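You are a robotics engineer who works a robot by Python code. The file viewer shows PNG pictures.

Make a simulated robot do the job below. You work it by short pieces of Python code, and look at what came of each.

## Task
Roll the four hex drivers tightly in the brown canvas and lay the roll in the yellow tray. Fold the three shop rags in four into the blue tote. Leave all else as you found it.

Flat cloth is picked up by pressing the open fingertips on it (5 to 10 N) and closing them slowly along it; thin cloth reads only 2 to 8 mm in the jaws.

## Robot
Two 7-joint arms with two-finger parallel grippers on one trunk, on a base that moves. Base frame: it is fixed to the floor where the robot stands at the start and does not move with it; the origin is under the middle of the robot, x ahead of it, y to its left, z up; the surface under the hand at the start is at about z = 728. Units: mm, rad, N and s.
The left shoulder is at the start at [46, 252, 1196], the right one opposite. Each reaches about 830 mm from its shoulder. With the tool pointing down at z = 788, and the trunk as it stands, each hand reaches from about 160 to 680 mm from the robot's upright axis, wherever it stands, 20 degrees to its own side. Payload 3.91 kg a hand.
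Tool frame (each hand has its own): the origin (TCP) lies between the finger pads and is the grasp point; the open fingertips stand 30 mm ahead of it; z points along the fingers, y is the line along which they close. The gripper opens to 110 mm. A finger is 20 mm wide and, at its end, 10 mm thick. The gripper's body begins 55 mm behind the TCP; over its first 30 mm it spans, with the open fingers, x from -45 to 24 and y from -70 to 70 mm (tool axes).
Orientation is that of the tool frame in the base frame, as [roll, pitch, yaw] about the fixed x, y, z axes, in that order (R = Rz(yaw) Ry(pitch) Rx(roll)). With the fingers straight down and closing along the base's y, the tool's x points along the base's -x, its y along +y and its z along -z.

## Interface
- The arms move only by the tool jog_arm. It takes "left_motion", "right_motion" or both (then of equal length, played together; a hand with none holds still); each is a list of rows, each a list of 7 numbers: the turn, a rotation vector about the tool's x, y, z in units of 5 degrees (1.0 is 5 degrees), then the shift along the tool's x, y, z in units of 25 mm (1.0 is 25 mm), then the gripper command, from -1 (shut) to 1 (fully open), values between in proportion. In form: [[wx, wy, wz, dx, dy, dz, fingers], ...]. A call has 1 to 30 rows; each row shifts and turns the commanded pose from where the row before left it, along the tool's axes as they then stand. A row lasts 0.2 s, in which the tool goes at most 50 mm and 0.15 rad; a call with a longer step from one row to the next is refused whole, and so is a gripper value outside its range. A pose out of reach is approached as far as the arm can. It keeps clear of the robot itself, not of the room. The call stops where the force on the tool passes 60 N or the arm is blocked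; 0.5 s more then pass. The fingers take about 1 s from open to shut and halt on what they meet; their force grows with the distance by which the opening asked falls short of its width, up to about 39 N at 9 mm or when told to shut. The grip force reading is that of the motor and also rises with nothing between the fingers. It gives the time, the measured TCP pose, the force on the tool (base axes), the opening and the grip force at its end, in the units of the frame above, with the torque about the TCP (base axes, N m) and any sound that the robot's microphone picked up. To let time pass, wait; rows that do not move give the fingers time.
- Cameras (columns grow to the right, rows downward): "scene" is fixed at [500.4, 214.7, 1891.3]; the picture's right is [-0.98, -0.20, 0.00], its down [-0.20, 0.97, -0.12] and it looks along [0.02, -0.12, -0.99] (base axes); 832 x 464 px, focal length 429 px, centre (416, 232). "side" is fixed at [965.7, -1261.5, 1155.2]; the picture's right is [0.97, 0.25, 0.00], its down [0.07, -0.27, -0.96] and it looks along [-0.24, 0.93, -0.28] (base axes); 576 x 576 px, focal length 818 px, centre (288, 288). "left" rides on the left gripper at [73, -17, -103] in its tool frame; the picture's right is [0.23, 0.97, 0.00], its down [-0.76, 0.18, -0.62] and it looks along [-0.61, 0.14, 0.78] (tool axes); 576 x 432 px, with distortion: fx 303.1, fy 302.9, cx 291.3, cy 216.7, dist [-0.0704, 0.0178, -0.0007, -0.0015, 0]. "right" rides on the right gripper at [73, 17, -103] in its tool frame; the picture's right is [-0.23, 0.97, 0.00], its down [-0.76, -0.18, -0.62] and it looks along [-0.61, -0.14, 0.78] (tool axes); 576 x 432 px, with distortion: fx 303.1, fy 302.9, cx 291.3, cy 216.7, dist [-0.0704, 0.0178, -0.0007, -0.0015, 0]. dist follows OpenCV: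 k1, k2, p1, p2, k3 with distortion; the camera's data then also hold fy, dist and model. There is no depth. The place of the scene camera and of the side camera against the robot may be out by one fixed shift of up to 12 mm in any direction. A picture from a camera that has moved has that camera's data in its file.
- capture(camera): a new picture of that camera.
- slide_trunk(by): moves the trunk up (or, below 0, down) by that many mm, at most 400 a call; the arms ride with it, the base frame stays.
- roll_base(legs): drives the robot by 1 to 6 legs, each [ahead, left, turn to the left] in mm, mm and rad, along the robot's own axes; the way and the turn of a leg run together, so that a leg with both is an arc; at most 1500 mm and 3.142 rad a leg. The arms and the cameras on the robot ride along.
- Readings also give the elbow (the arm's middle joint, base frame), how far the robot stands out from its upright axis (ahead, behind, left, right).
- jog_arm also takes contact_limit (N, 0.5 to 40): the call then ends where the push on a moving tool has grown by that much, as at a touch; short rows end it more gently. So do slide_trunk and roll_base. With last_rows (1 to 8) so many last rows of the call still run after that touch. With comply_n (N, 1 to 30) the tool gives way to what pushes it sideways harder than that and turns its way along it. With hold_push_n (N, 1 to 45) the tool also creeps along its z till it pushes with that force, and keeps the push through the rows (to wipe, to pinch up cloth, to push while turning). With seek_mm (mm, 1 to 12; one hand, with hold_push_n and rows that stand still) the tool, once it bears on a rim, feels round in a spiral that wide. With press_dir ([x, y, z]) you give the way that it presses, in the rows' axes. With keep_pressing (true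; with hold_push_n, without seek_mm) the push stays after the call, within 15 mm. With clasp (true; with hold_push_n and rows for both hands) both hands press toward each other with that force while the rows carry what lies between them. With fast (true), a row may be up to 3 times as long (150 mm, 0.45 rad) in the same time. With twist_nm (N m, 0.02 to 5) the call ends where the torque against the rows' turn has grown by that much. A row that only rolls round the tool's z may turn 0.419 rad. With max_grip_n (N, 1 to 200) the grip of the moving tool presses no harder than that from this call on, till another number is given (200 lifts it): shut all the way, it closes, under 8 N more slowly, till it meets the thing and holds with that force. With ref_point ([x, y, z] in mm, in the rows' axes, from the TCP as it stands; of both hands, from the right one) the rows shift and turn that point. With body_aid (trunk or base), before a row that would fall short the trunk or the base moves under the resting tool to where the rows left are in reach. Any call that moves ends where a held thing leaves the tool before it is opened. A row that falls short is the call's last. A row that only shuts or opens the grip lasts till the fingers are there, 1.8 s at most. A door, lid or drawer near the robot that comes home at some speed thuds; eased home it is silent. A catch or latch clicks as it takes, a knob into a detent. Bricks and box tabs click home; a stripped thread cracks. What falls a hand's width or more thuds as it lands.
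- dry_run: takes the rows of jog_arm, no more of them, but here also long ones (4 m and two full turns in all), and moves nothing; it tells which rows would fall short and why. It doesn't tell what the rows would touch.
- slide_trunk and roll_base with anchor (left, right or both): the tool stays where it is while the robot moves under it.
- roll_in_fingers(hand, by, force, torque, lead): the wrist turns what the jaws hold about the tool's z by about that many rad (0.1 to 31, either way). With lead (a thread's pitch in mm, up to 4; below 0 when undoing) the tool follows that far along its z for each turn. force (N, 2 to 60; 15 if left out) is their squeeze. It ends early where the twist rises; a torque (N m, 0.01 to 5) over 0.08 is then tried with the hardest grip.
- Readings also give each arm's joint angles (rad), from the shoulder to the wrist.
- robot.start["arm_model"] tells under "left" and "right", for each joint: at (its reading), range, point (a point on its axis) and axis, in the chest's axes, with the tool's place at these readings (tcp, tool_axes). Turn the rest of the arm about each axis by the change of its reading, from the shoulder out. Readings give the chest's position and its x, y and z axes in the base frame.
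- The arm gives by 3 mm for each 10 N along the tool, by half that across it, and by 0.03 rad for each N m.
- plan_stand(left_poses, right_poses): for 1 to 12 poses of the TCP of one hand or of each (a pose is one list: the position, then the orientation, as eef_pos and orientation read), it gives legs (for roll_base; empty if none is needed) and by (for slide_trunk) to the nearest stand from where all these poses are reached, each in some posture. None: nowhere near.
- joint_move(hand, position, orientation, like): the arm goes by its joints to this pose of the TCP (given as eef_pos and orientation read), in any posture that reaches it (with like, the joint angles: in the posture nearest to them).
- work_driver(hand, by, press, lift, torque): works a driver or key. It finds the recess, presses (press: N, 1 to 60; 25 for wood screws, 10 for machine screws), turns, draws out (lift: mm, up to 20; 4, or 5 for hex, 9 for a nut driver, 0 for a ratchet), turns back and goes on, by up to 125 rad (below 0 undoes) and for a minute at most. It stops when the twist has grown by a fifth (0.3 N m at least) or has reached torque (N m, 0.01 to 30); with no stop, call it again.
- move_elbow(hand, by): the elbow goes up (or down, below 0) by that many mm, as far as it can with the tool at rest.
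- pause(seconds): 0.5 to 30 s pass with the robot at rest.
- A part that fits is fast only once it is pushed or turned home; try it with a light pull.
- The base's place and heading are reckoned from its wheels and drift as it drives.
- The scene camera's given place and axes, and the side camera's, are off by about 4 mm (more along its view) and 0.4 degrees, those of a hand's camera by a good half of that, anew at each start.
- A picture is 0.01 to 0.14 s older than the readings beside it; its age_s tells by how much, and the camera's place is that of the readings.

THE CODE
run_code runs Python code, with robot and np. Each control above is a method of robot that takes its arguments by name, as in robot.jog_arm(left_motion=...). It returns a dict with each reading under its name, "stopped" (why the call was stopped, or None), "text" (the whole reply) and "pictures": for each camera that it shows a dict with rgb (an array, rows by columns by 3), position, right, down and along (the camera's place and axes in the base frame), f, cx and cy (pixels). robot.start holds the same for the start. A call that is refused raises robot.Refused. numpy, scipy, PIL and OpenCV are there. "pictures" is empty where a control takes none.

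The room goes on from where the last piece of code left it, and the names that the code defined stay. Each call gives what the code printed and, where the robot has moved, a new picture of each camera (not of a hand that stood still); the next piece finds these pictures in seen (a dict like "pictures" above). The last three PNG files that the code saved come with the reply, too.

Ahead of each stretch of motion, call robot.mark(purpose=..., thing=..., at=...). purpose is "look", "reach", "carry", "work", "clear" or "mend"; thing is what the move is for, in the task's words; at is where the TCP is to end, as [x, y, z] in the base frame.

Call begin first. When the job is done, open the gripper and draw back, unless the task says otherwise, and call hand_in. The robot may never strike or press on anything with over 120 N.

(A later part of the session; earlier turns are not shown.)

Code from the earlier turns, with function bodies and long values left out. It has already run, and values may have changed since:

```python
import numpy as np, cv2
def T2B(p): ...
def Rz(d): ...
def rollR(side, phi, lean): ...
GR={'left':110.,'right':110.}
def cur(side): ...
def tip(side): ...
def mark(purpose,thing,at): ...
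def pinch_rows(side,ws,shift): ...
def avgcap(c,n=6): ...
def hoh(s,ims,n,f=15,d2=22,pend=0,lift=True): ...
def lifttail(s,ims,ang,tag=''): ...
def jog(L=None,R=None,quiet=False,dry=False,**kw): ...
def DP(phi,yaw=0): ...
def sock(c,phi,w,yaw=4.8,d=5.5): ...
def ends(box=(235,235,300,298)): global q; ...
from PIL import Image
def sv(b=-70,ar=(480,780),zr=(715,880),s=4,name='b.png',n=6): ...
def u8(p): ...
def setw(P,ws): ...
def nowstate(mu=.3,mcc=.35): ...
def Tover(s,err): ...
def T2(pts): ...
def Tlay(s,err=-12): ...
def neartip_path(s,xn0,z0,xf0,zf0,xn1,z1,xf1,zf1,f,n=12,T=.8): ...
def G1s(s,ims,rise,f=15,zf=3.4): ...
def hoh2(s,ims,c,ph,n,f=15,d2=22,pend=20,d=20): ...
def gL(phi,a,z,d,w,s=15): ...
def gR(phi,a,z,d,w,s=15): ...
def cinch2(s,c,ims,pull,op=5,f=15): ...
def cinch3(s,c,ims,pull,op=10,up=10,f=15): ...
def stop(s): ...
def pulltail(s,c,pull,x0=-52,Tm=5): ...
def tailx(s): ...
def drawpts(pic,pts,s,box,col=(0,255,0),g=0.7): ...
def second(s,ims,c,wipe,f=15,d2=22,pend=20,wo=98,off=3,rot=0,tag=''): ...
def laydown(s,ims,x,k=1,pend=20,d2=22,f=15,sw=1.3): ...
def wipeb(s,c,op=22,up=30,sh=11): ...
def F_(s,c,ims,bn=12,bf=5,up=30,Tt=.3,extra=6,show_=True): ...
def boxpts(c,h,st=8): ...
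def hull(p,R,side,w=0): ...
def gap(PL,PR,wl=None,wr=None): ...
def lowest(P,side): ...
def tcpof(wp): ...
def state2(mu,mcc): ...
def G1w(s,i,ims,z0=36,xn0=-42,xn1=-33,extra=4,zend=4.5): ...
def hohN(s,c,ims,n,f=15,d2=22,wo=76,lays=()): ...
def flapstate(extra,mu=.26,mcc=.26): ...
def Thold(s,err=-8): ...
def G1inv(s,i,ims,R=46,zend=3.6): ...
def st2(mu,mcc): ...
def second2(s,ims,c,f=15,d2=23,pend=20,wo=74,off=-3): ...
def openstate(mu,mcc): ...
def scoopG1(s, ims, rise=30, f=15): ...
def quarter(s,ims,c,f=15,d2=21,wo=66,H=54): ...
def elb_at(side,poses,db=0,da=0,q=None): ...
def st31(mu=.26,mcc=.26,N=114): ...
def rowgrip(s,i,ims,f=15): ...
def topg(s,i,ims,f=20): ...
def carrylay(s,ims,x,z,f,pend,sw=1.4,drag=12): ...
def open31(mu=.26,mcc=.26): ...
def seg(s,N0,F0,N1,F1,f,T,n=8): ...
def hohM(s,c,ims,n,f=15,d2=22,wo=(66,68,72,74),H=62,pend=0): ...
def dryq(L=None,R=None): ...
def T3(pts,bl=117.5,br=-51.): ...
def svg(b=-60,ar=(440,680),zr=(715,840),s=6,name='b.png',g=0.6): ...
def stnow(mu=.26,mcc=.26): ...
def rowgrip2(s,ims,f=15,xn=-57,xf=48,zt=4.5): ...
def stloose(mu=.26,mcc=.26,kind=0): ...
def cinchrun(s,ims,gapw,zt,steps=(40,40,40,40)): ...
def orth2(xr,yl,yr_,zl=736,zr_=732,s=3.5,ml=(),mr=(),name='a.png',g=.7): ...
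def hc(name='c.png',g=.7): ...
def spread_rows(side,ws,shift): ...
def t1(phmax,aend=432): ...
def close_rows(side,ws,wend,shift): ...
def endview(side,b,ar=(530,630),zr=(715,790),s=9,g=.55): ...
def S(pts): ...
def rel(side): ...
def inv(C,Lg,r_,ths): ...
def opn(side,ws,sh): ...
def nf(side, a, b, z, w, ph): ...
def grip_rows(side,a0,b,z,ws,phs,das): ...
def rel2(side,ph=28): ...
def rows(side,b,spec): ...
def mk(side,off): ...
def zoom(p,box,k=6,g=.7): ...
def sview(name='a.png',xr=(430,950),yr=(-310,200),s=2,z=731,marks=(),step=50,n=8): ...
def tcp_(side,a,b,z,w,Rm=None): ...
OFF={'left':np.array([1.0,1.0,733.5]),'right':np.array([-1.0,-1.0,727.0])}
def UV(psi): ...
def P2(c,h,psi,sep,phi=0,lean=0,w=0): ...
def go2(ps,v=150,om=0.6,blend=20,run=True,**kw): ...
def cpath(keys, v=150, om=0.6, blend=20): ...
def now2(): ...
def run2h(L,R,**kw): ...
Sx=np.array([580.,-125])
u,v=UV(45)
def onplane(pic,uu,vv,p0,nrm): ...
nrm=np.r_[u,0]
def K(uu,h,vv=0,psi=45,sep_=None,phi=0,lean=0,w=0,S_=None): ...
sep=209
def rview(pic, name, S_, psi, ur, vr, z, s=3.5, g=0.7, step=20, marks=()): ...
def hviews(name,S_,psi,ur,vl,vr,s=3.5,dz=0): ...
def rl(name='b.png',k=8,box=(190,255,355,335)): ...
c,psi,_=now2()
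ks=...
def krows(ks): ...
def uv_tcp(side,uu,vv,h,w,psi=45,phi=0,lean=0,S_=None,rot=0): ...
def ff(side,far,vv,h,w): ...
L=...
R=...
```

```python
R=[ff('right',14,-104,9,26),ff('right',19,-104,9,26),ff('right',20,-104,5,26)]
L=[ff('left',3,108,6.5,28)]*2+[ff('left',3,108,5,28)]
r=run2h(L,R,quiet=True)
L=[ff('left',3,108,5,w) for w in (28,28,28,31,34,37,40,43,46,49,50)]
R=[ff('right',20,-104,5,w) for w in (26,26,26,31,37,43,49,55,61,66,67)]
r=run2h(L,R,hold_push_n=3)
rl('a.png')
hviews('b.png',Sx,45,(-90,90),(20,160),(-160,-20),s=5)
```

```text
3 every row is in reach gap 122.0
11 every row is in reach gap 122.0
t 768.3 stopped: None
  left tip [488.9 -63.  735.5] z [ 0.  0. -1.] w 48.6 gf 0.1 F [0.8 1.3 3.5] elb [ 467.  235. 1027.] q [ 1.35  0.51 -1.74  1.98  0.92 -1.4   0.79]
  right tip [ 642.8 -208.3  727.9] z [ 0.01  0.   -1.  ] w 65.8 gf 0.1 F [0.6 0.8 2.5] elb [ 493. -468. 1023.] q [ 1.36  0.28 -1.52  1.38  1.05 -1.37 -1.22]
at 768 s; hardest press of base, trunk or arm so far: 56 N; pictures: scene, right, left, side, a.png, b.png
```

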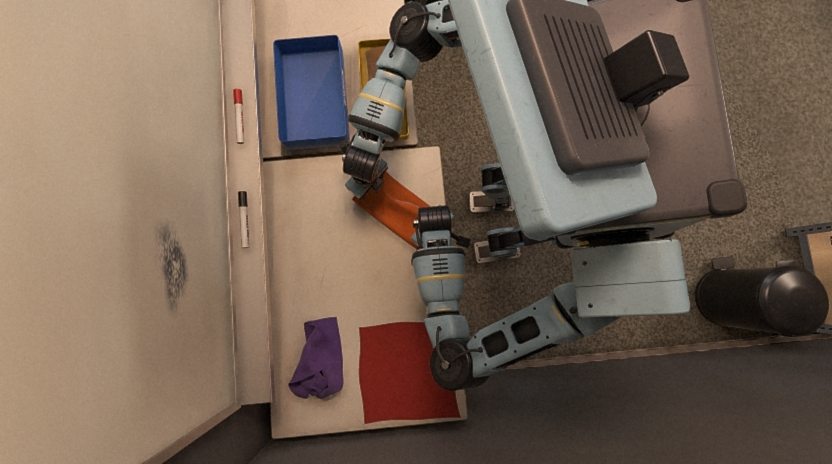

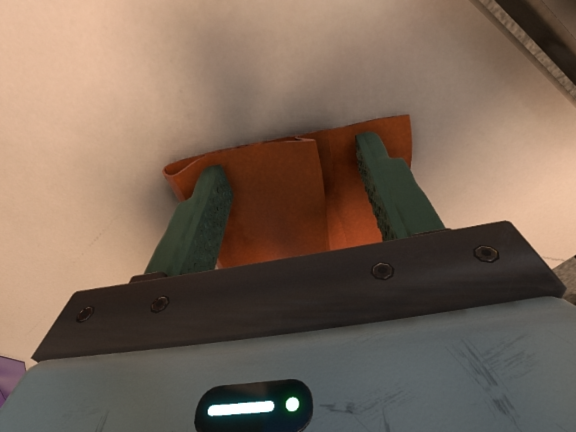

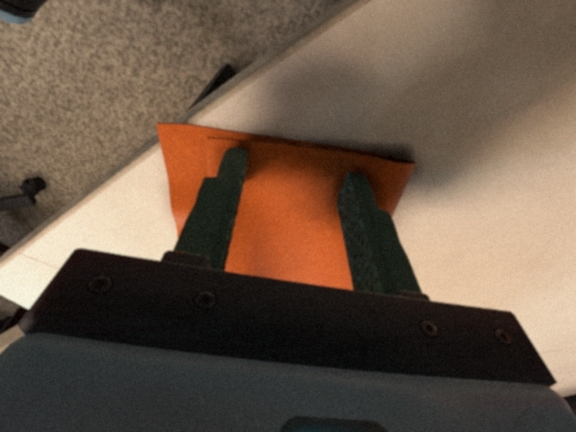

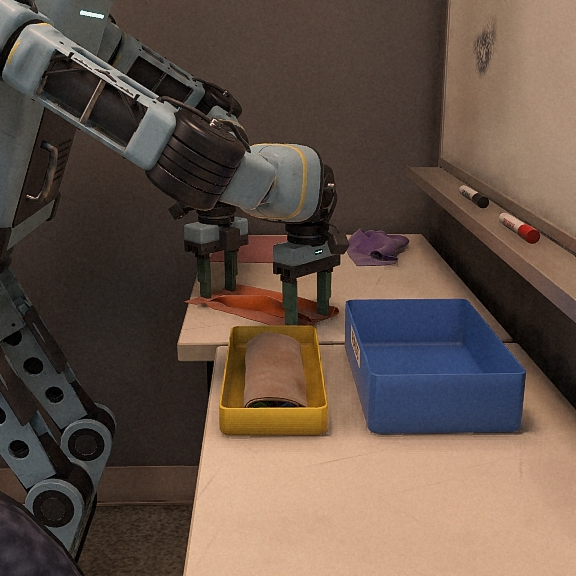

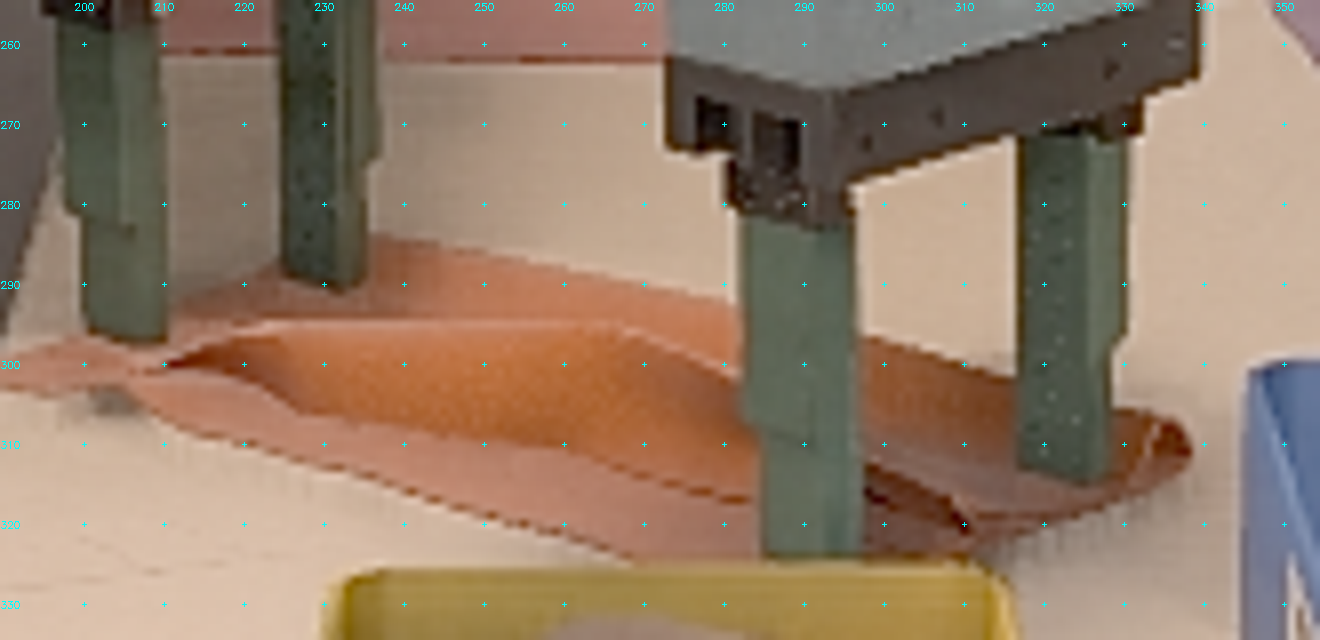

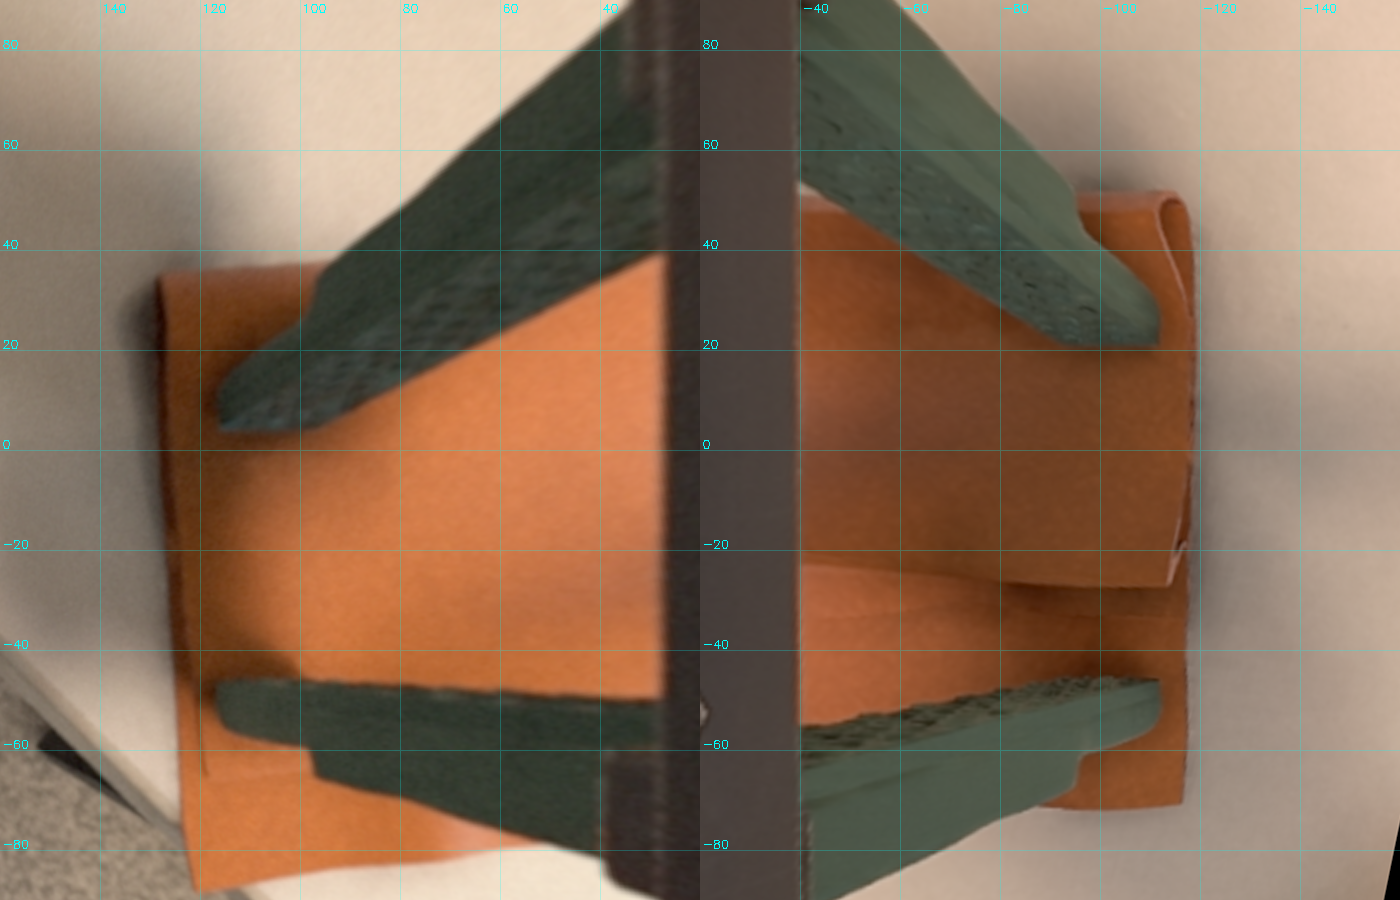

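```python
robot.mark(purpose='mend',thing='orange shop rag',at=[float(x) for x in T2B(np.r_[Sx-22*u-104*v,795])])
L=[uv_tcp('left',-22,108,12,50),uv_tcp('left',-30,108,28,48),uv_tcp('left',-42,108,40,44)]
R=[uv_tcp('right',-13,-104,12,66),uv_tcp('right',-14,-104,28,56),uv_tcp('right',-16,-104,40,44)]
r=run2h(L,R)
rl('a.png',box=(175,255,350,335))
hviews('b.png',Sx,45,(-100,80),(20,160),(-160,-20),s=5)
```

```text
3 every row is in reach gap 122.0
t 769.2 stopped: None
  left tip [474.6 -78.4 772.8] z [-0.  0. -1.] w 43.7 gf 0.1 F [0.3 0.6 0.3] elb [ 476.  228. 1035.] q [ 1.38  0.48 -1.7   2.08  0.97 -1.49  0.87]
  right tip [ 640.6 -211.7  766.3] z [-0.  0. -1.] w 43.7 gf 0.1 F [0.  0.1 0.4] elb [ 498. -481. 1038.] q [ 1.4   0.32 -1.48  1.48  1.09 -1.45 -1.18]
at 769 s; hardest press of base, trunk or arm so far: 56 N; pictures: scene, right, left, side, a.png, b.png
```

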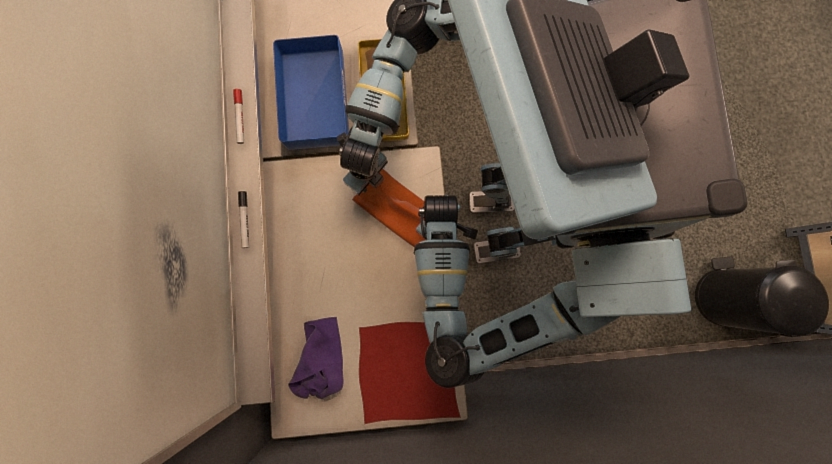

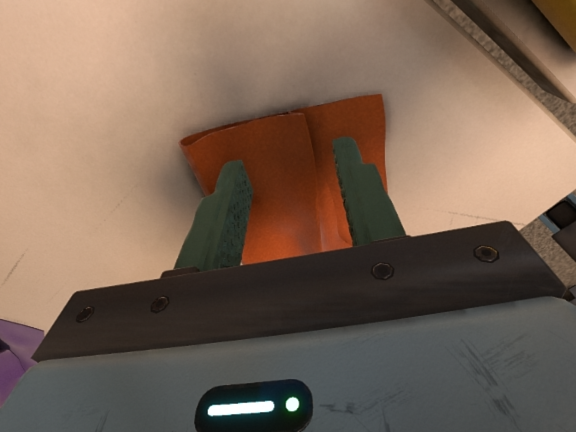

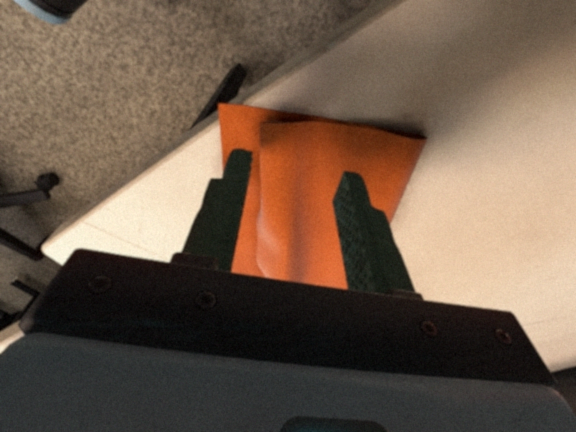

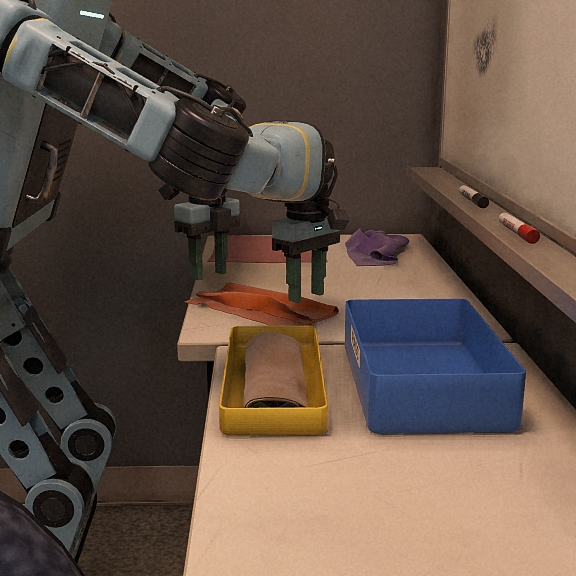

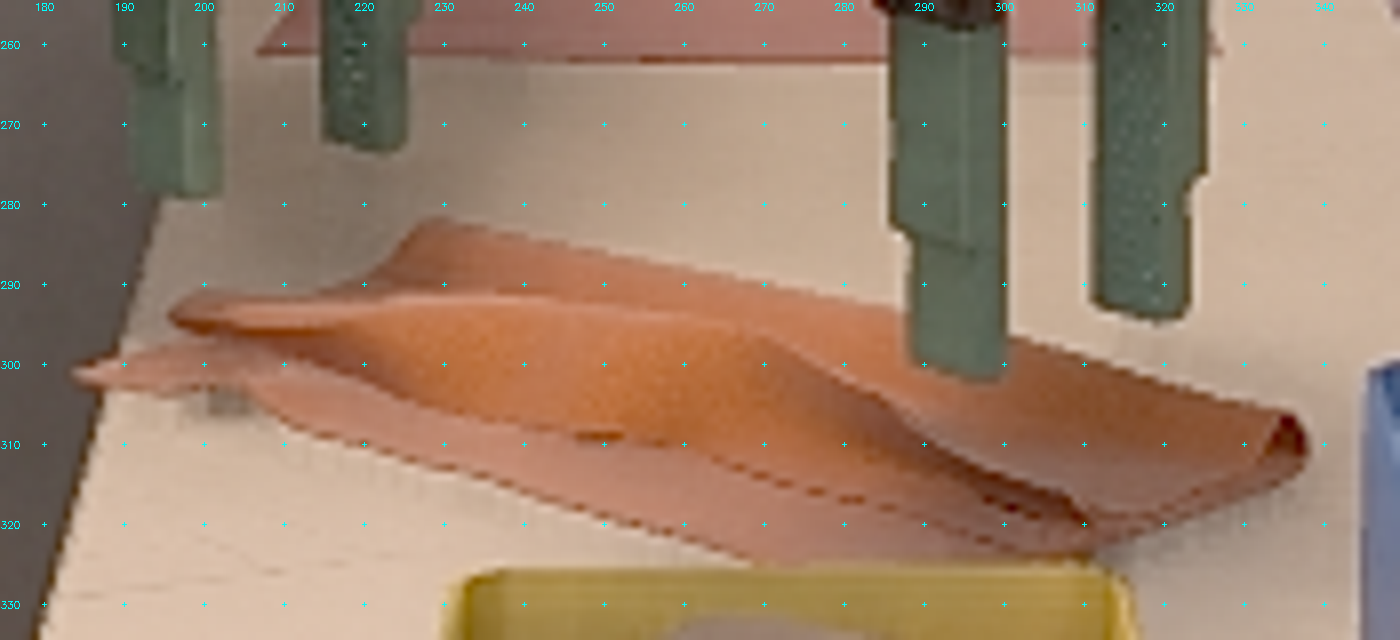

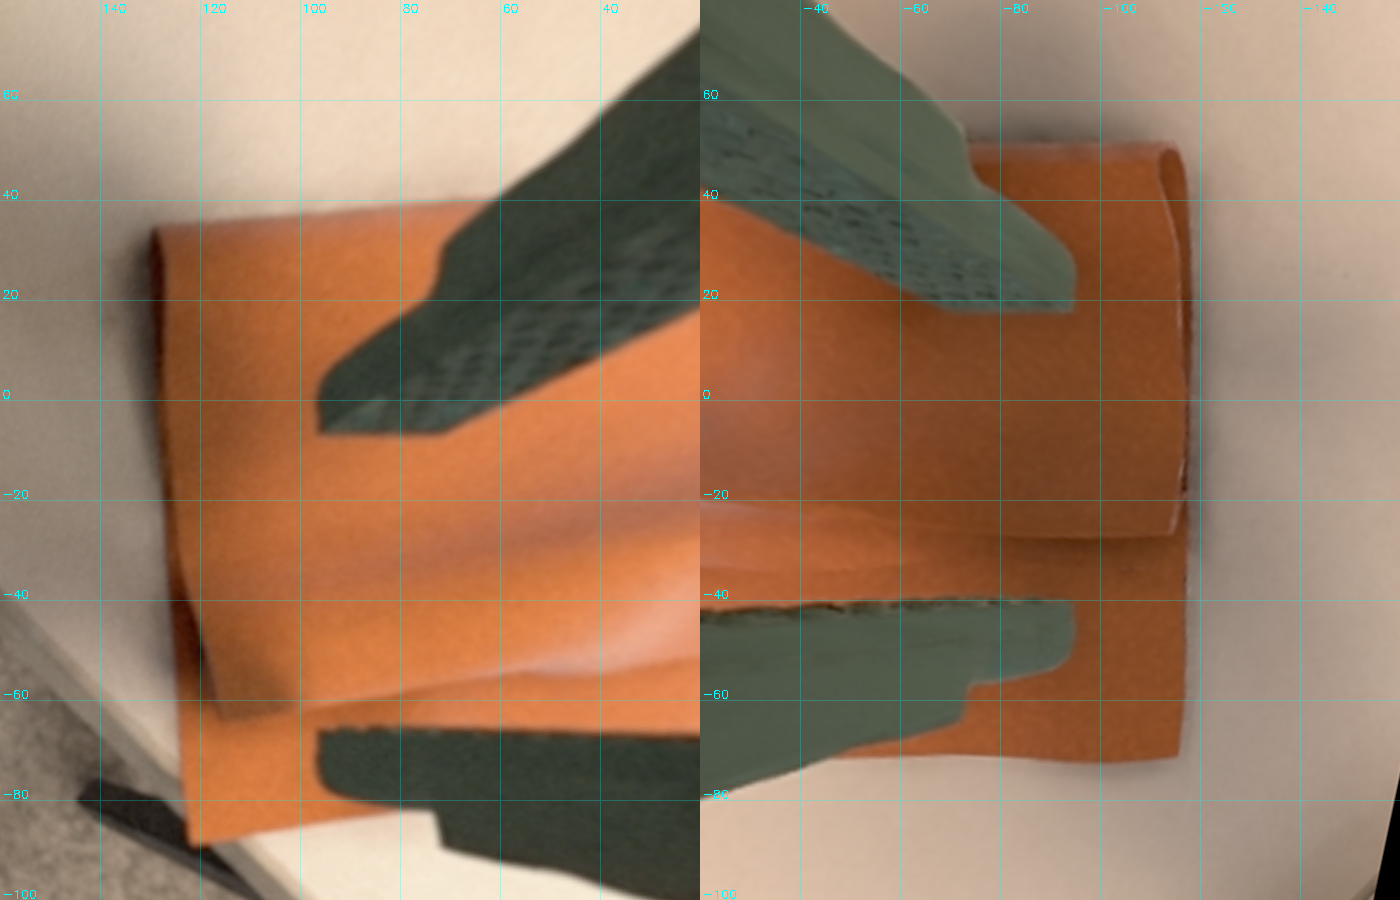

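```python
robot.mark(purpose='mend',thing='orange shop rag',at=[float(x) for x in T2B(np.r_[Sx-11*u-102*v,760])])
L=[uv_tcp('left',-50,108,34,34),ff('left',-45,108,24,26),ff('left',-45,108,14,26),ff('left',-45,108,7,26)]
R=[uv_tcp('right',-20,-103,34,34),ff('right',-10,-102,24,26),ff('right',-10,-102,14,26),ff('right',-10,-102,7,26)]
r=run2h(L,R,quiet=True)
ws=[26,26,26,22,18,14,0,0]
L=pinch_rows('left',ws,np.r_[12*u,0]);R=pinch_rows('right',ws,np.r_[12*u,0])
r=jog(L,R,hold_push_n=3,max_grip_n=200)
rl('a.png',box=(175,255,350,335))
l=avgcap('left',4);rr=avgcap('right',4)
Image.fromarray(np.vstack([zoom(l,(180,115,450,255),5,.55),zoom(rr,(135,100,405,220),5,.55)])).save('b.png')
```

```text
4 every row is in reach gap 120.0
t 772.4 stopped: None
  left tip [472.5 -80.8 736.5] z [-0. -0. -1.] w 1.8 gf 39.6 F [-0.2 -0.1  4.5] elb [ 467.  223. 1017.] q [ 1.32  0.47 -1.73  2.    0.9  -1.43  0.84]
  right tip [ 643.6 -205.1  728.6] z [-0.  0. -1.] w 2.3 gf 39.6 F [-0.4 -0.2  1.6] elb [ 493. -464. 1022.] q [ 1.35  0.27 -1.5   1.36  1.05 -1.38 -1.23]
at 772 s; hardest press of base, trunk or arm so far: 56 N; pictures: scene, right, left, side, a.png, b.png
```

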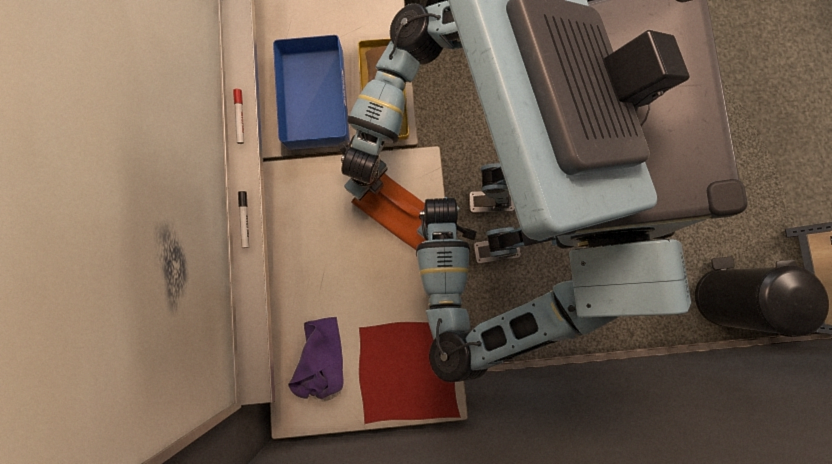

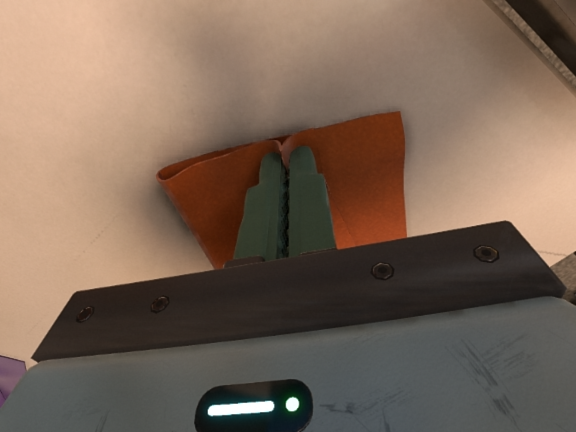

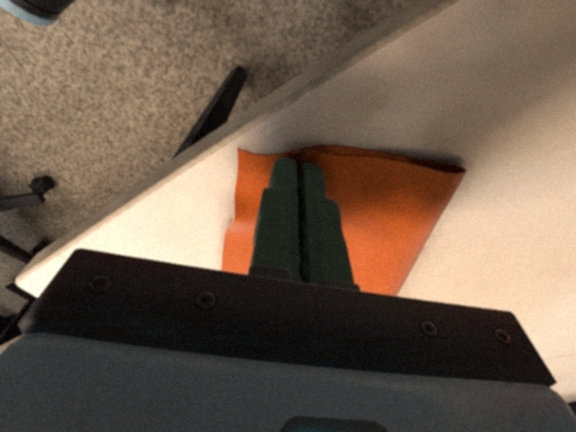

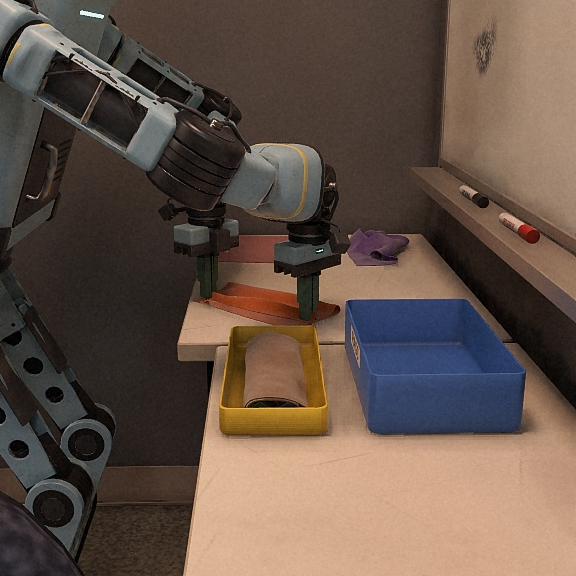

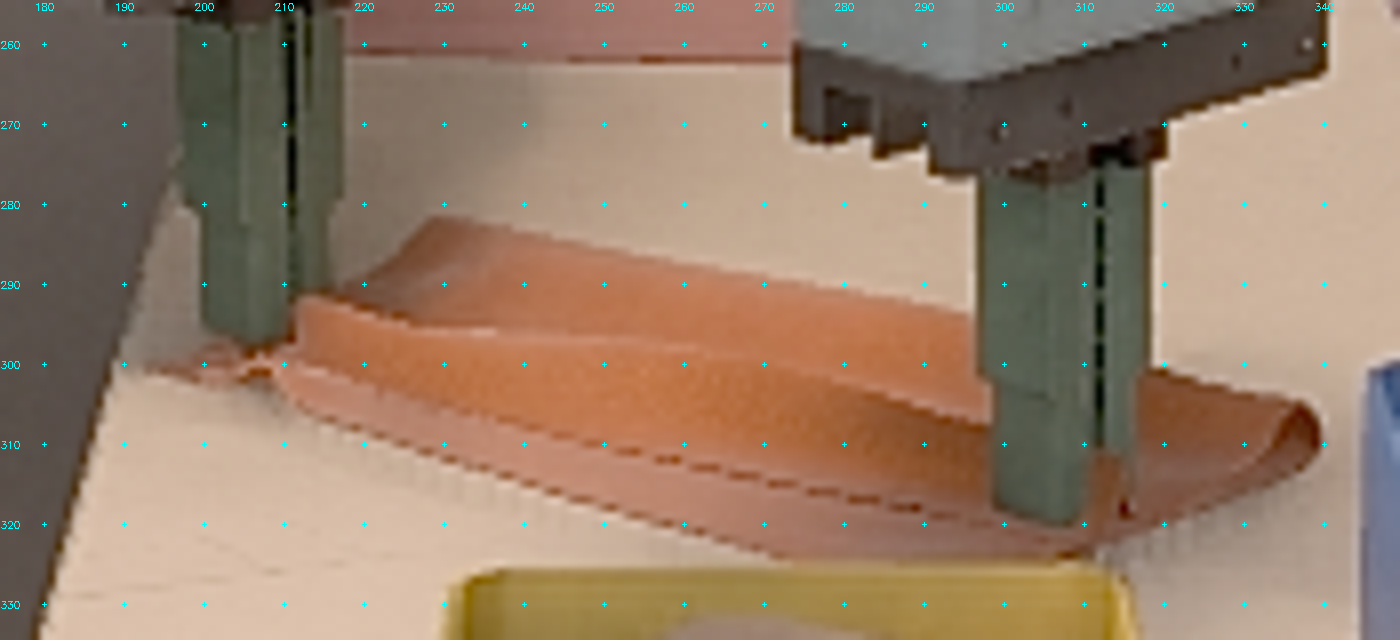

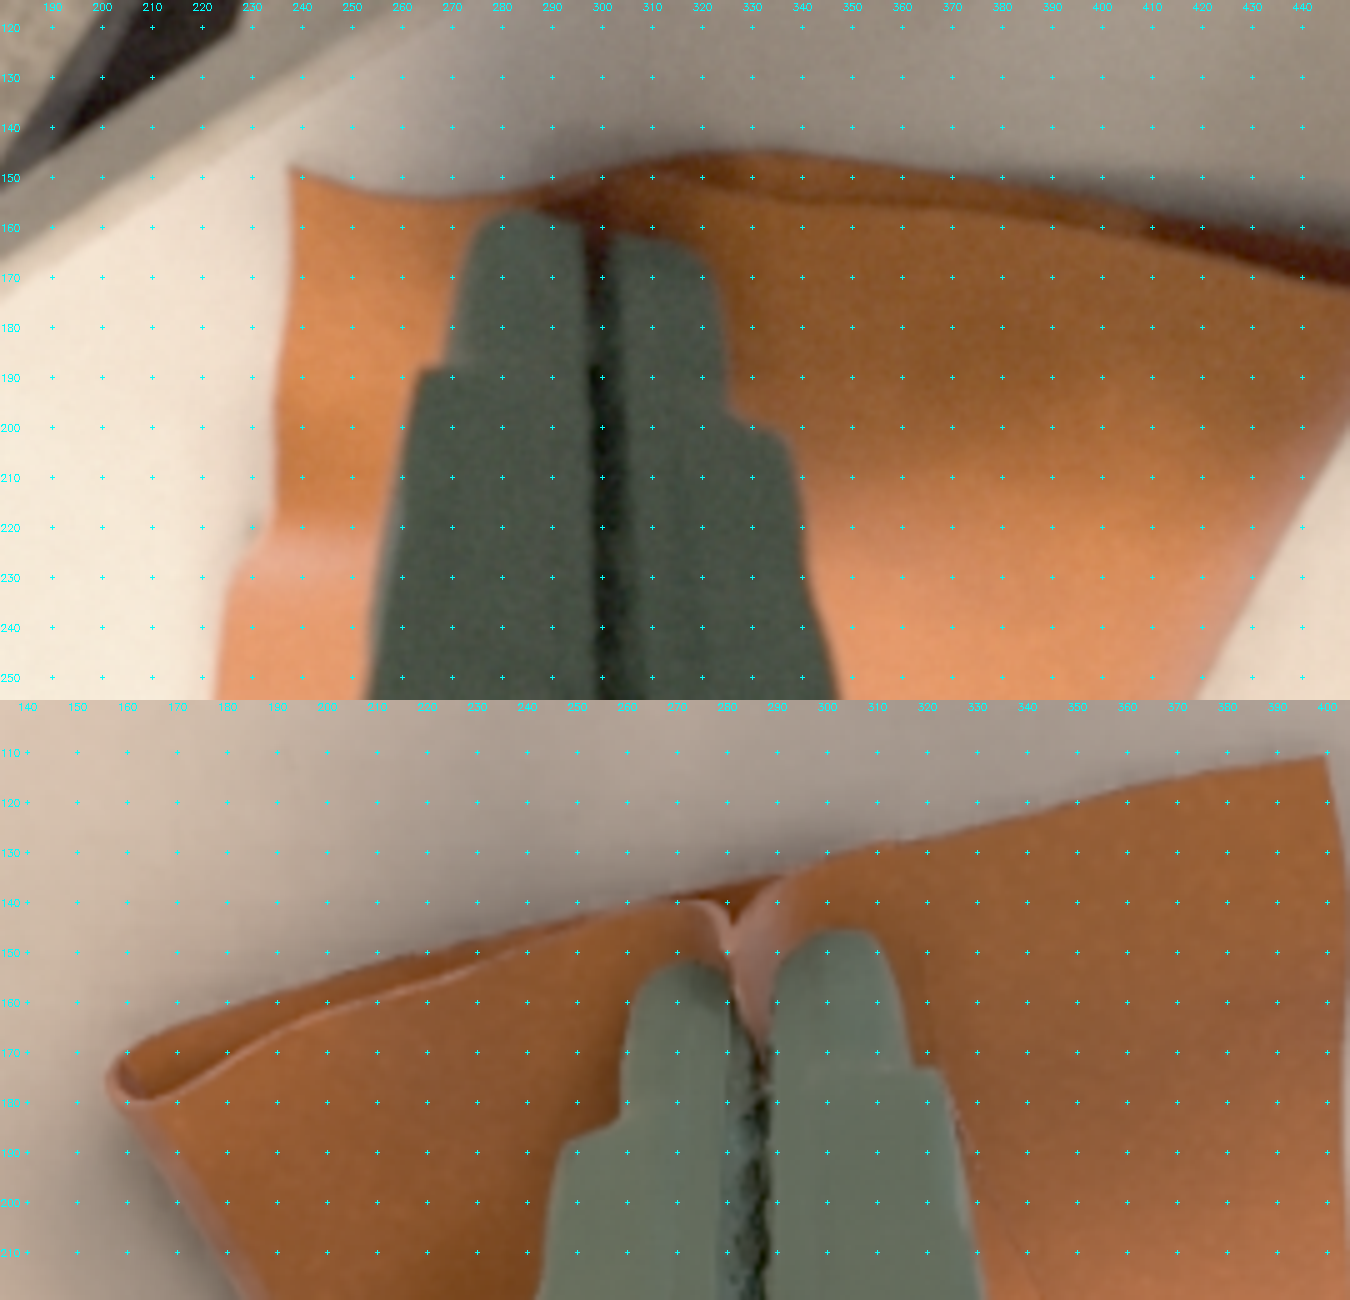

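```python
c,psi,sp=now2();print(c,psi,sp)
Sx=np.array([595.,-125]);sep=210
robot.mark(purpose='mend',thing='orange shop rag',at=[float(x) for x in T2B(np.r_[Sx+80*u-104*v,985])])
L,R=cpath([(c[0],c[1],c[2],psi,sp,0,0,0),K(-25,55,6,51),K(25,140,3,47),K(80,225,0,45)],v=150)
# the hands start square to the strip, not to their own line
def yawfix(P,side,y0,y1):
    return [(p,Rz(y0+(y1-y0)*(i+1)/len(P))@rollR(side,0,0),w) for i,(p,Rm,w) in enumerate(P)]
L=yawfix(L,'left',45,45);R=yawfix(R,'right',45,45)
r=run2h(L,R)
sd=avgcap('side',8)
Image.fromarray(zoom(sd,(220,140,380,335),6,.6)).save('a.png')
```

```text
[ 558.06520532 -142.9853074     2.30032111] 54.7457546966774 211.90276145251903
10 every row is in reach gap 119.0
t 774.9 stopped: None
  left tip [577.5   6.9 957.7] z [ 0.    0.01 -1.  ] w 1.8 gf 38.9 F [ 0.1  0.5 -0.2] elb [ 478.  296. 1146.] q [ 1.71  0.72 -1.39  2.08  1.45 -1.69  0.55]
  right tip [ 724.1 -143.2  951.1] z [ 0.  0. -1.] w 2.3 gf 39.1 F [0.1 0.5 0.7] elb [ 542. -391. 1136.] q [ 1.71  0.04 -1.3   1.13  1.26 -1.71 -1.33]
at 778 s; hardest press of base, trunk or arm so far: 56 N; pictures: scene, right, left, side, a.png
```

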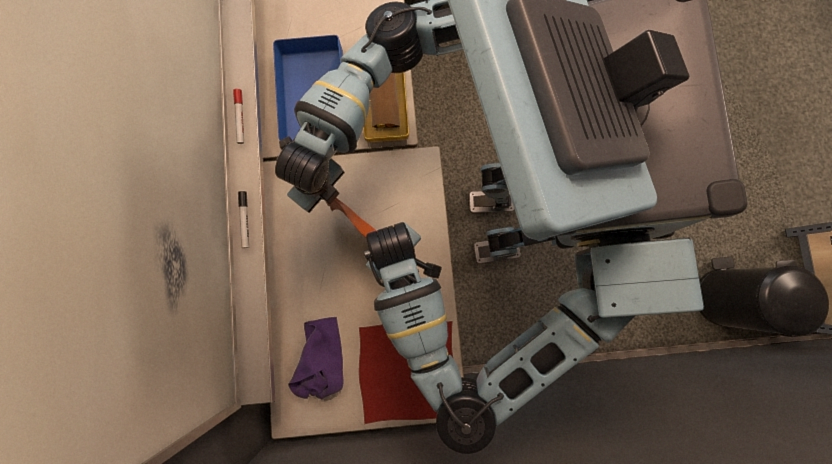

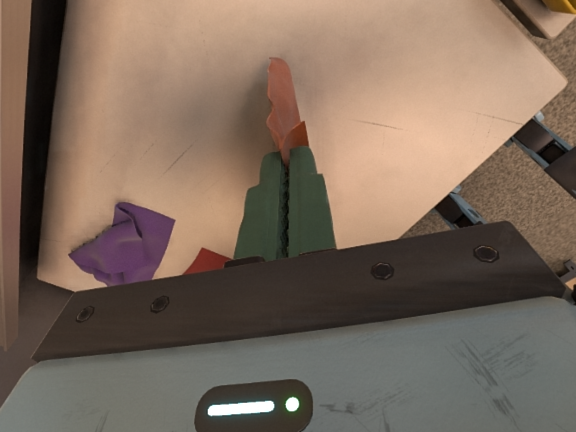

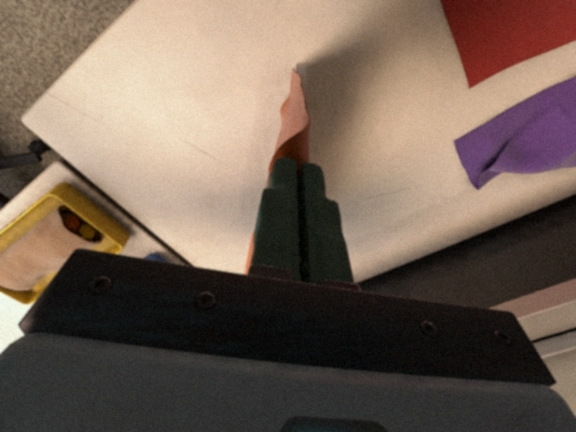

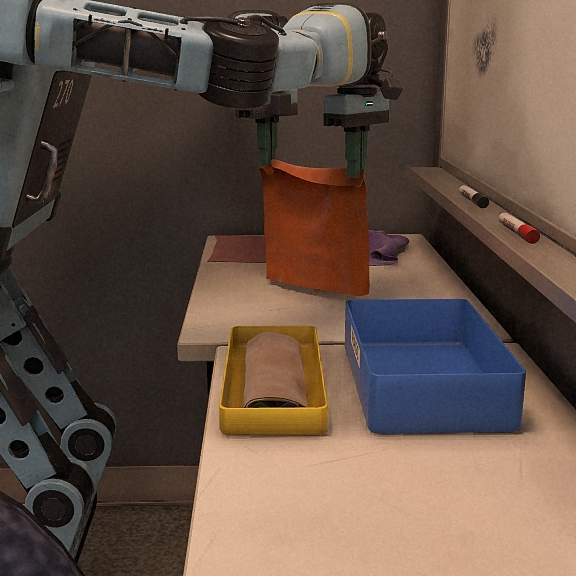

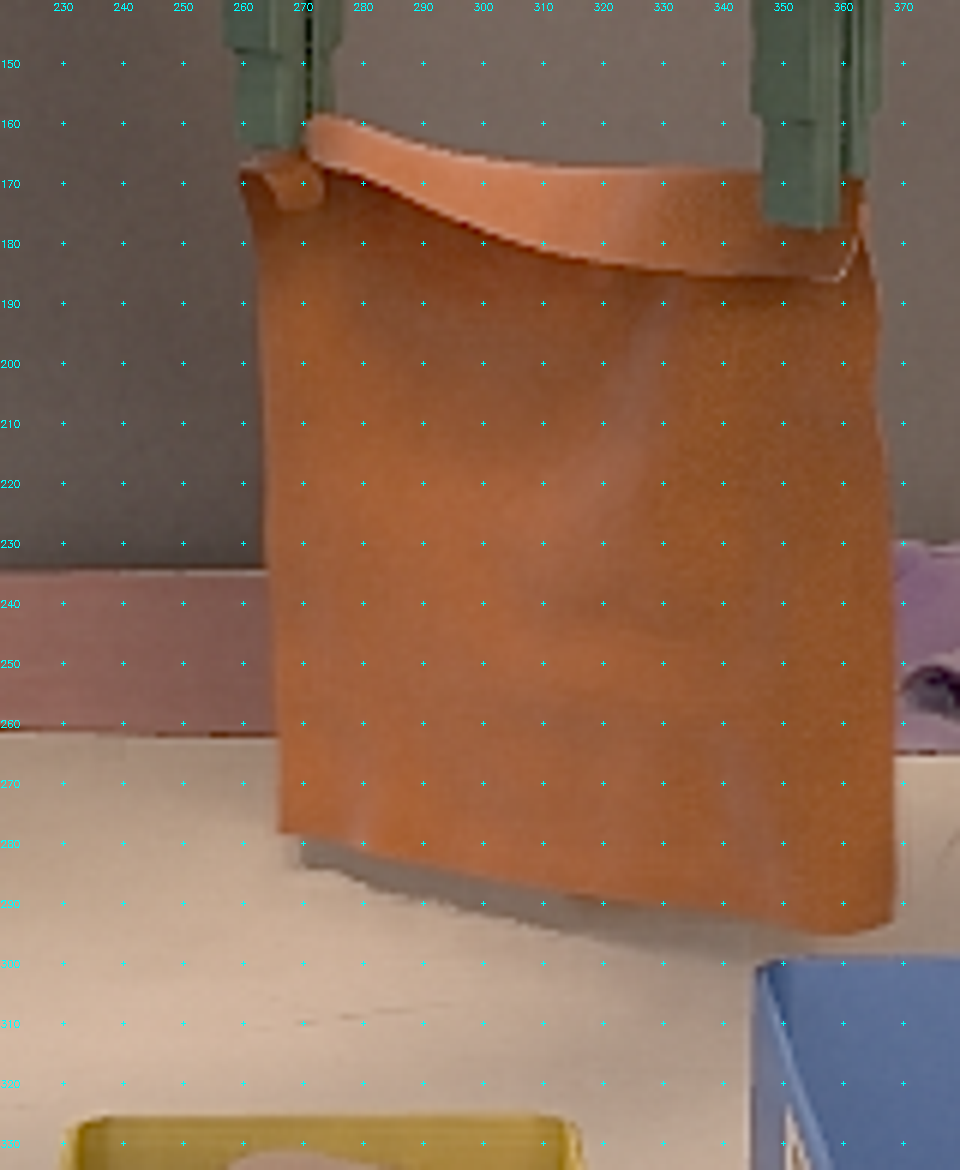

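```python
p0=np.r_[Sx+80*u,0]+[-4,0,0]
def toUV(p,S_=None,psi=45):
    u,v=UV(psi);d=np.asarray(p)[:2]-(Sx if S_ is None else S_);return np.array([d@u,d@v,p[2]])
for px in [(266,278),(368,293),(270.5,164),(360,177),(272,159),(362,168.5),(359,186),(272,167)]: print(px,toUV(onplane(sd,*px,p0,nrm)+[4,0,0]).round(1))
```

```text
(266, 278) [ 80.  107.5 737.8]
(368, 293) [  80.  -136.2  758.9]
(270.5, 164) [ 80.   93.7 953.7]
(360, 177) [  80.  -112.8  952. ]
(272, 159) [ 80.   89.8 963. ]
(362, 168.5) [  80.  -116.6  966.2]
(359, 186) [  80.  -111.2  937. ]
(272, 167) [ 80.   89.9 948.7]
at 778 s; hardest press of base, trunk or arm so far: 56 N; pictures: none, as the robot has not moved
```

```python
def uvnow(side,S_=None,psi=45):
    t=tip(side)-OFF[side];return toUV(t,S_,psi)
def hpath(kl,kr,v=130,blend=18,psi=45,S_=None,om=0.6):
    # per-hand keys (u,v,h,phi,lean,w[,rot]); both share one timing; the present state is put first
    KS={}
    for side,ks in (('left',kl),('right',kr)):
        if ks is None: continue
        ks=[tuple(k)+(0,)*(7-len(k)) for k in ks]
        p=uvnow(side,S_,psi);Rm=cur(side)[1]
        # present tilt in the fold's frame
        Rl=Rz(-psi)@Rm;zt=Rl[:,2];phi=np.degrees(np.arctan2(-zt[0],-zt[2]));lean=np.degrees(np.arcsin(zt[1]))*(1 if side=='right' else -1)
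        Rr=Rl@rollR(side,phi,lean).T;rot=np.degrees(np.arctan2(Rr[1,0],Rr[0,0]))
        KS[side]=np.array([(p[0],p[1],p[2],phi,lean,GR[side],rot)]+ks,float)
    n=len(next(iter(KS.values())));T=[0]
    for i in range(1,n):
        d=max(np.linalg.norm(Kk[i,:3]-Kk[i-1,:3]) for Kk in KS.values());an=max(np.radians(np.linalg.norm((Kk[i]-Kk[i-1])[[3,4,6]])) for Kk in KS.values())
        T.append(T[-1]+max(d/v,an/om,1e-3))
    T=np.array(T);tt=np.linspace(0,T[-1],400);m=int(np.ceil(T[-1]/0.2))+(1 if T[-1]>0.4 else 0);wt=np.ones(m)
    if m>=4: wt[0]=wt[-1]=0.5
    ts=np.cumsum(wt)/wt.sum()*T[-1];out={'left':None,'right':None}
    for side,Kk in KS.items():
        KK=np.stack([np.interp(tt,T,Kk[:,k]) for k in range(7)],1);h=int(min(150,blend/v/T[-1]*400));w_=KK[:,5].copy()
        if h>0 and n>2:
            ext=np.vstack([2*KK[0]-KK[h:0:-1],KK,2*KK[-1]-KK[-2:-h-2:-1]]);ker=np.ones(2*h+1)/(2*h+1)
            KK=np.stack([np.convolve(ext[:,k],ker,'valid') for k in range(7)],1);KK[:,5]=w_
        out[side]=[]
        for t in ts:
            k=[np.interp(t,tt,KK[:,j]) for j in range(7)]
            out[side].append(uv_tcp(side,k[0],k[1],k[2],k[5],psi,k[3],k[4],S_,k[6]))
    return out['left'],out['right']
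print(uvnow('left'),uvnow('right'))
robot.mark(purpose='work',thing='orange shop rag',at=[float(x) for x in T2B(np.r_[Sx-103*u-104*v,817])])
kl=[(a,105,h,0,0,0) for a,h in [(64,213),(-15,150),(-85,90),(-114,71)]]
kr=[(a,-105,h,0,0,0) for a,h in [(64,197),(-10,135),(-75,78),(-103,60)]]
L,R=hpath(kl,kr)
r=run2h(L,R)
_=rview(avgcap('scene',8),'a.png',Sx,45,(-140,130),(-170,170),730,3)
hviews('b.png',Sx,45,(-130,110),(-20,160),(-160,20))
```

```text
[ 79.49652796 105.62318383 224.20084416] [  79.81077662 -104.20390749  224.10019361]
11 every row is in reach gap 119.0
t 781.0 stopped: None
  left tip [ 442.  -131.4  805.2] z [ 0. -0. -1.] w 1.8 gf 39.5 F [0.3 1.2 0.2] elb [ 496.  173. 1034.] q [ 1.4   0.31 -1.69  2.12  1.   -1.59  1.05]
  right tip [ 595.7 -273.5  787.8] z [-0.   -0.01 -1.  ] w 2.3 gf 38.9 F [-0.1  0.4  0.8] elb [ 472. -551. 1043.] q [ 1.37  0.55 -1.46  1.79  1.08 -1.51 -1.11]
at 781 s; hardest press of base, trunk or arm so far: 56 N; pictures: scene, right, left, side, a.png, b.png
```

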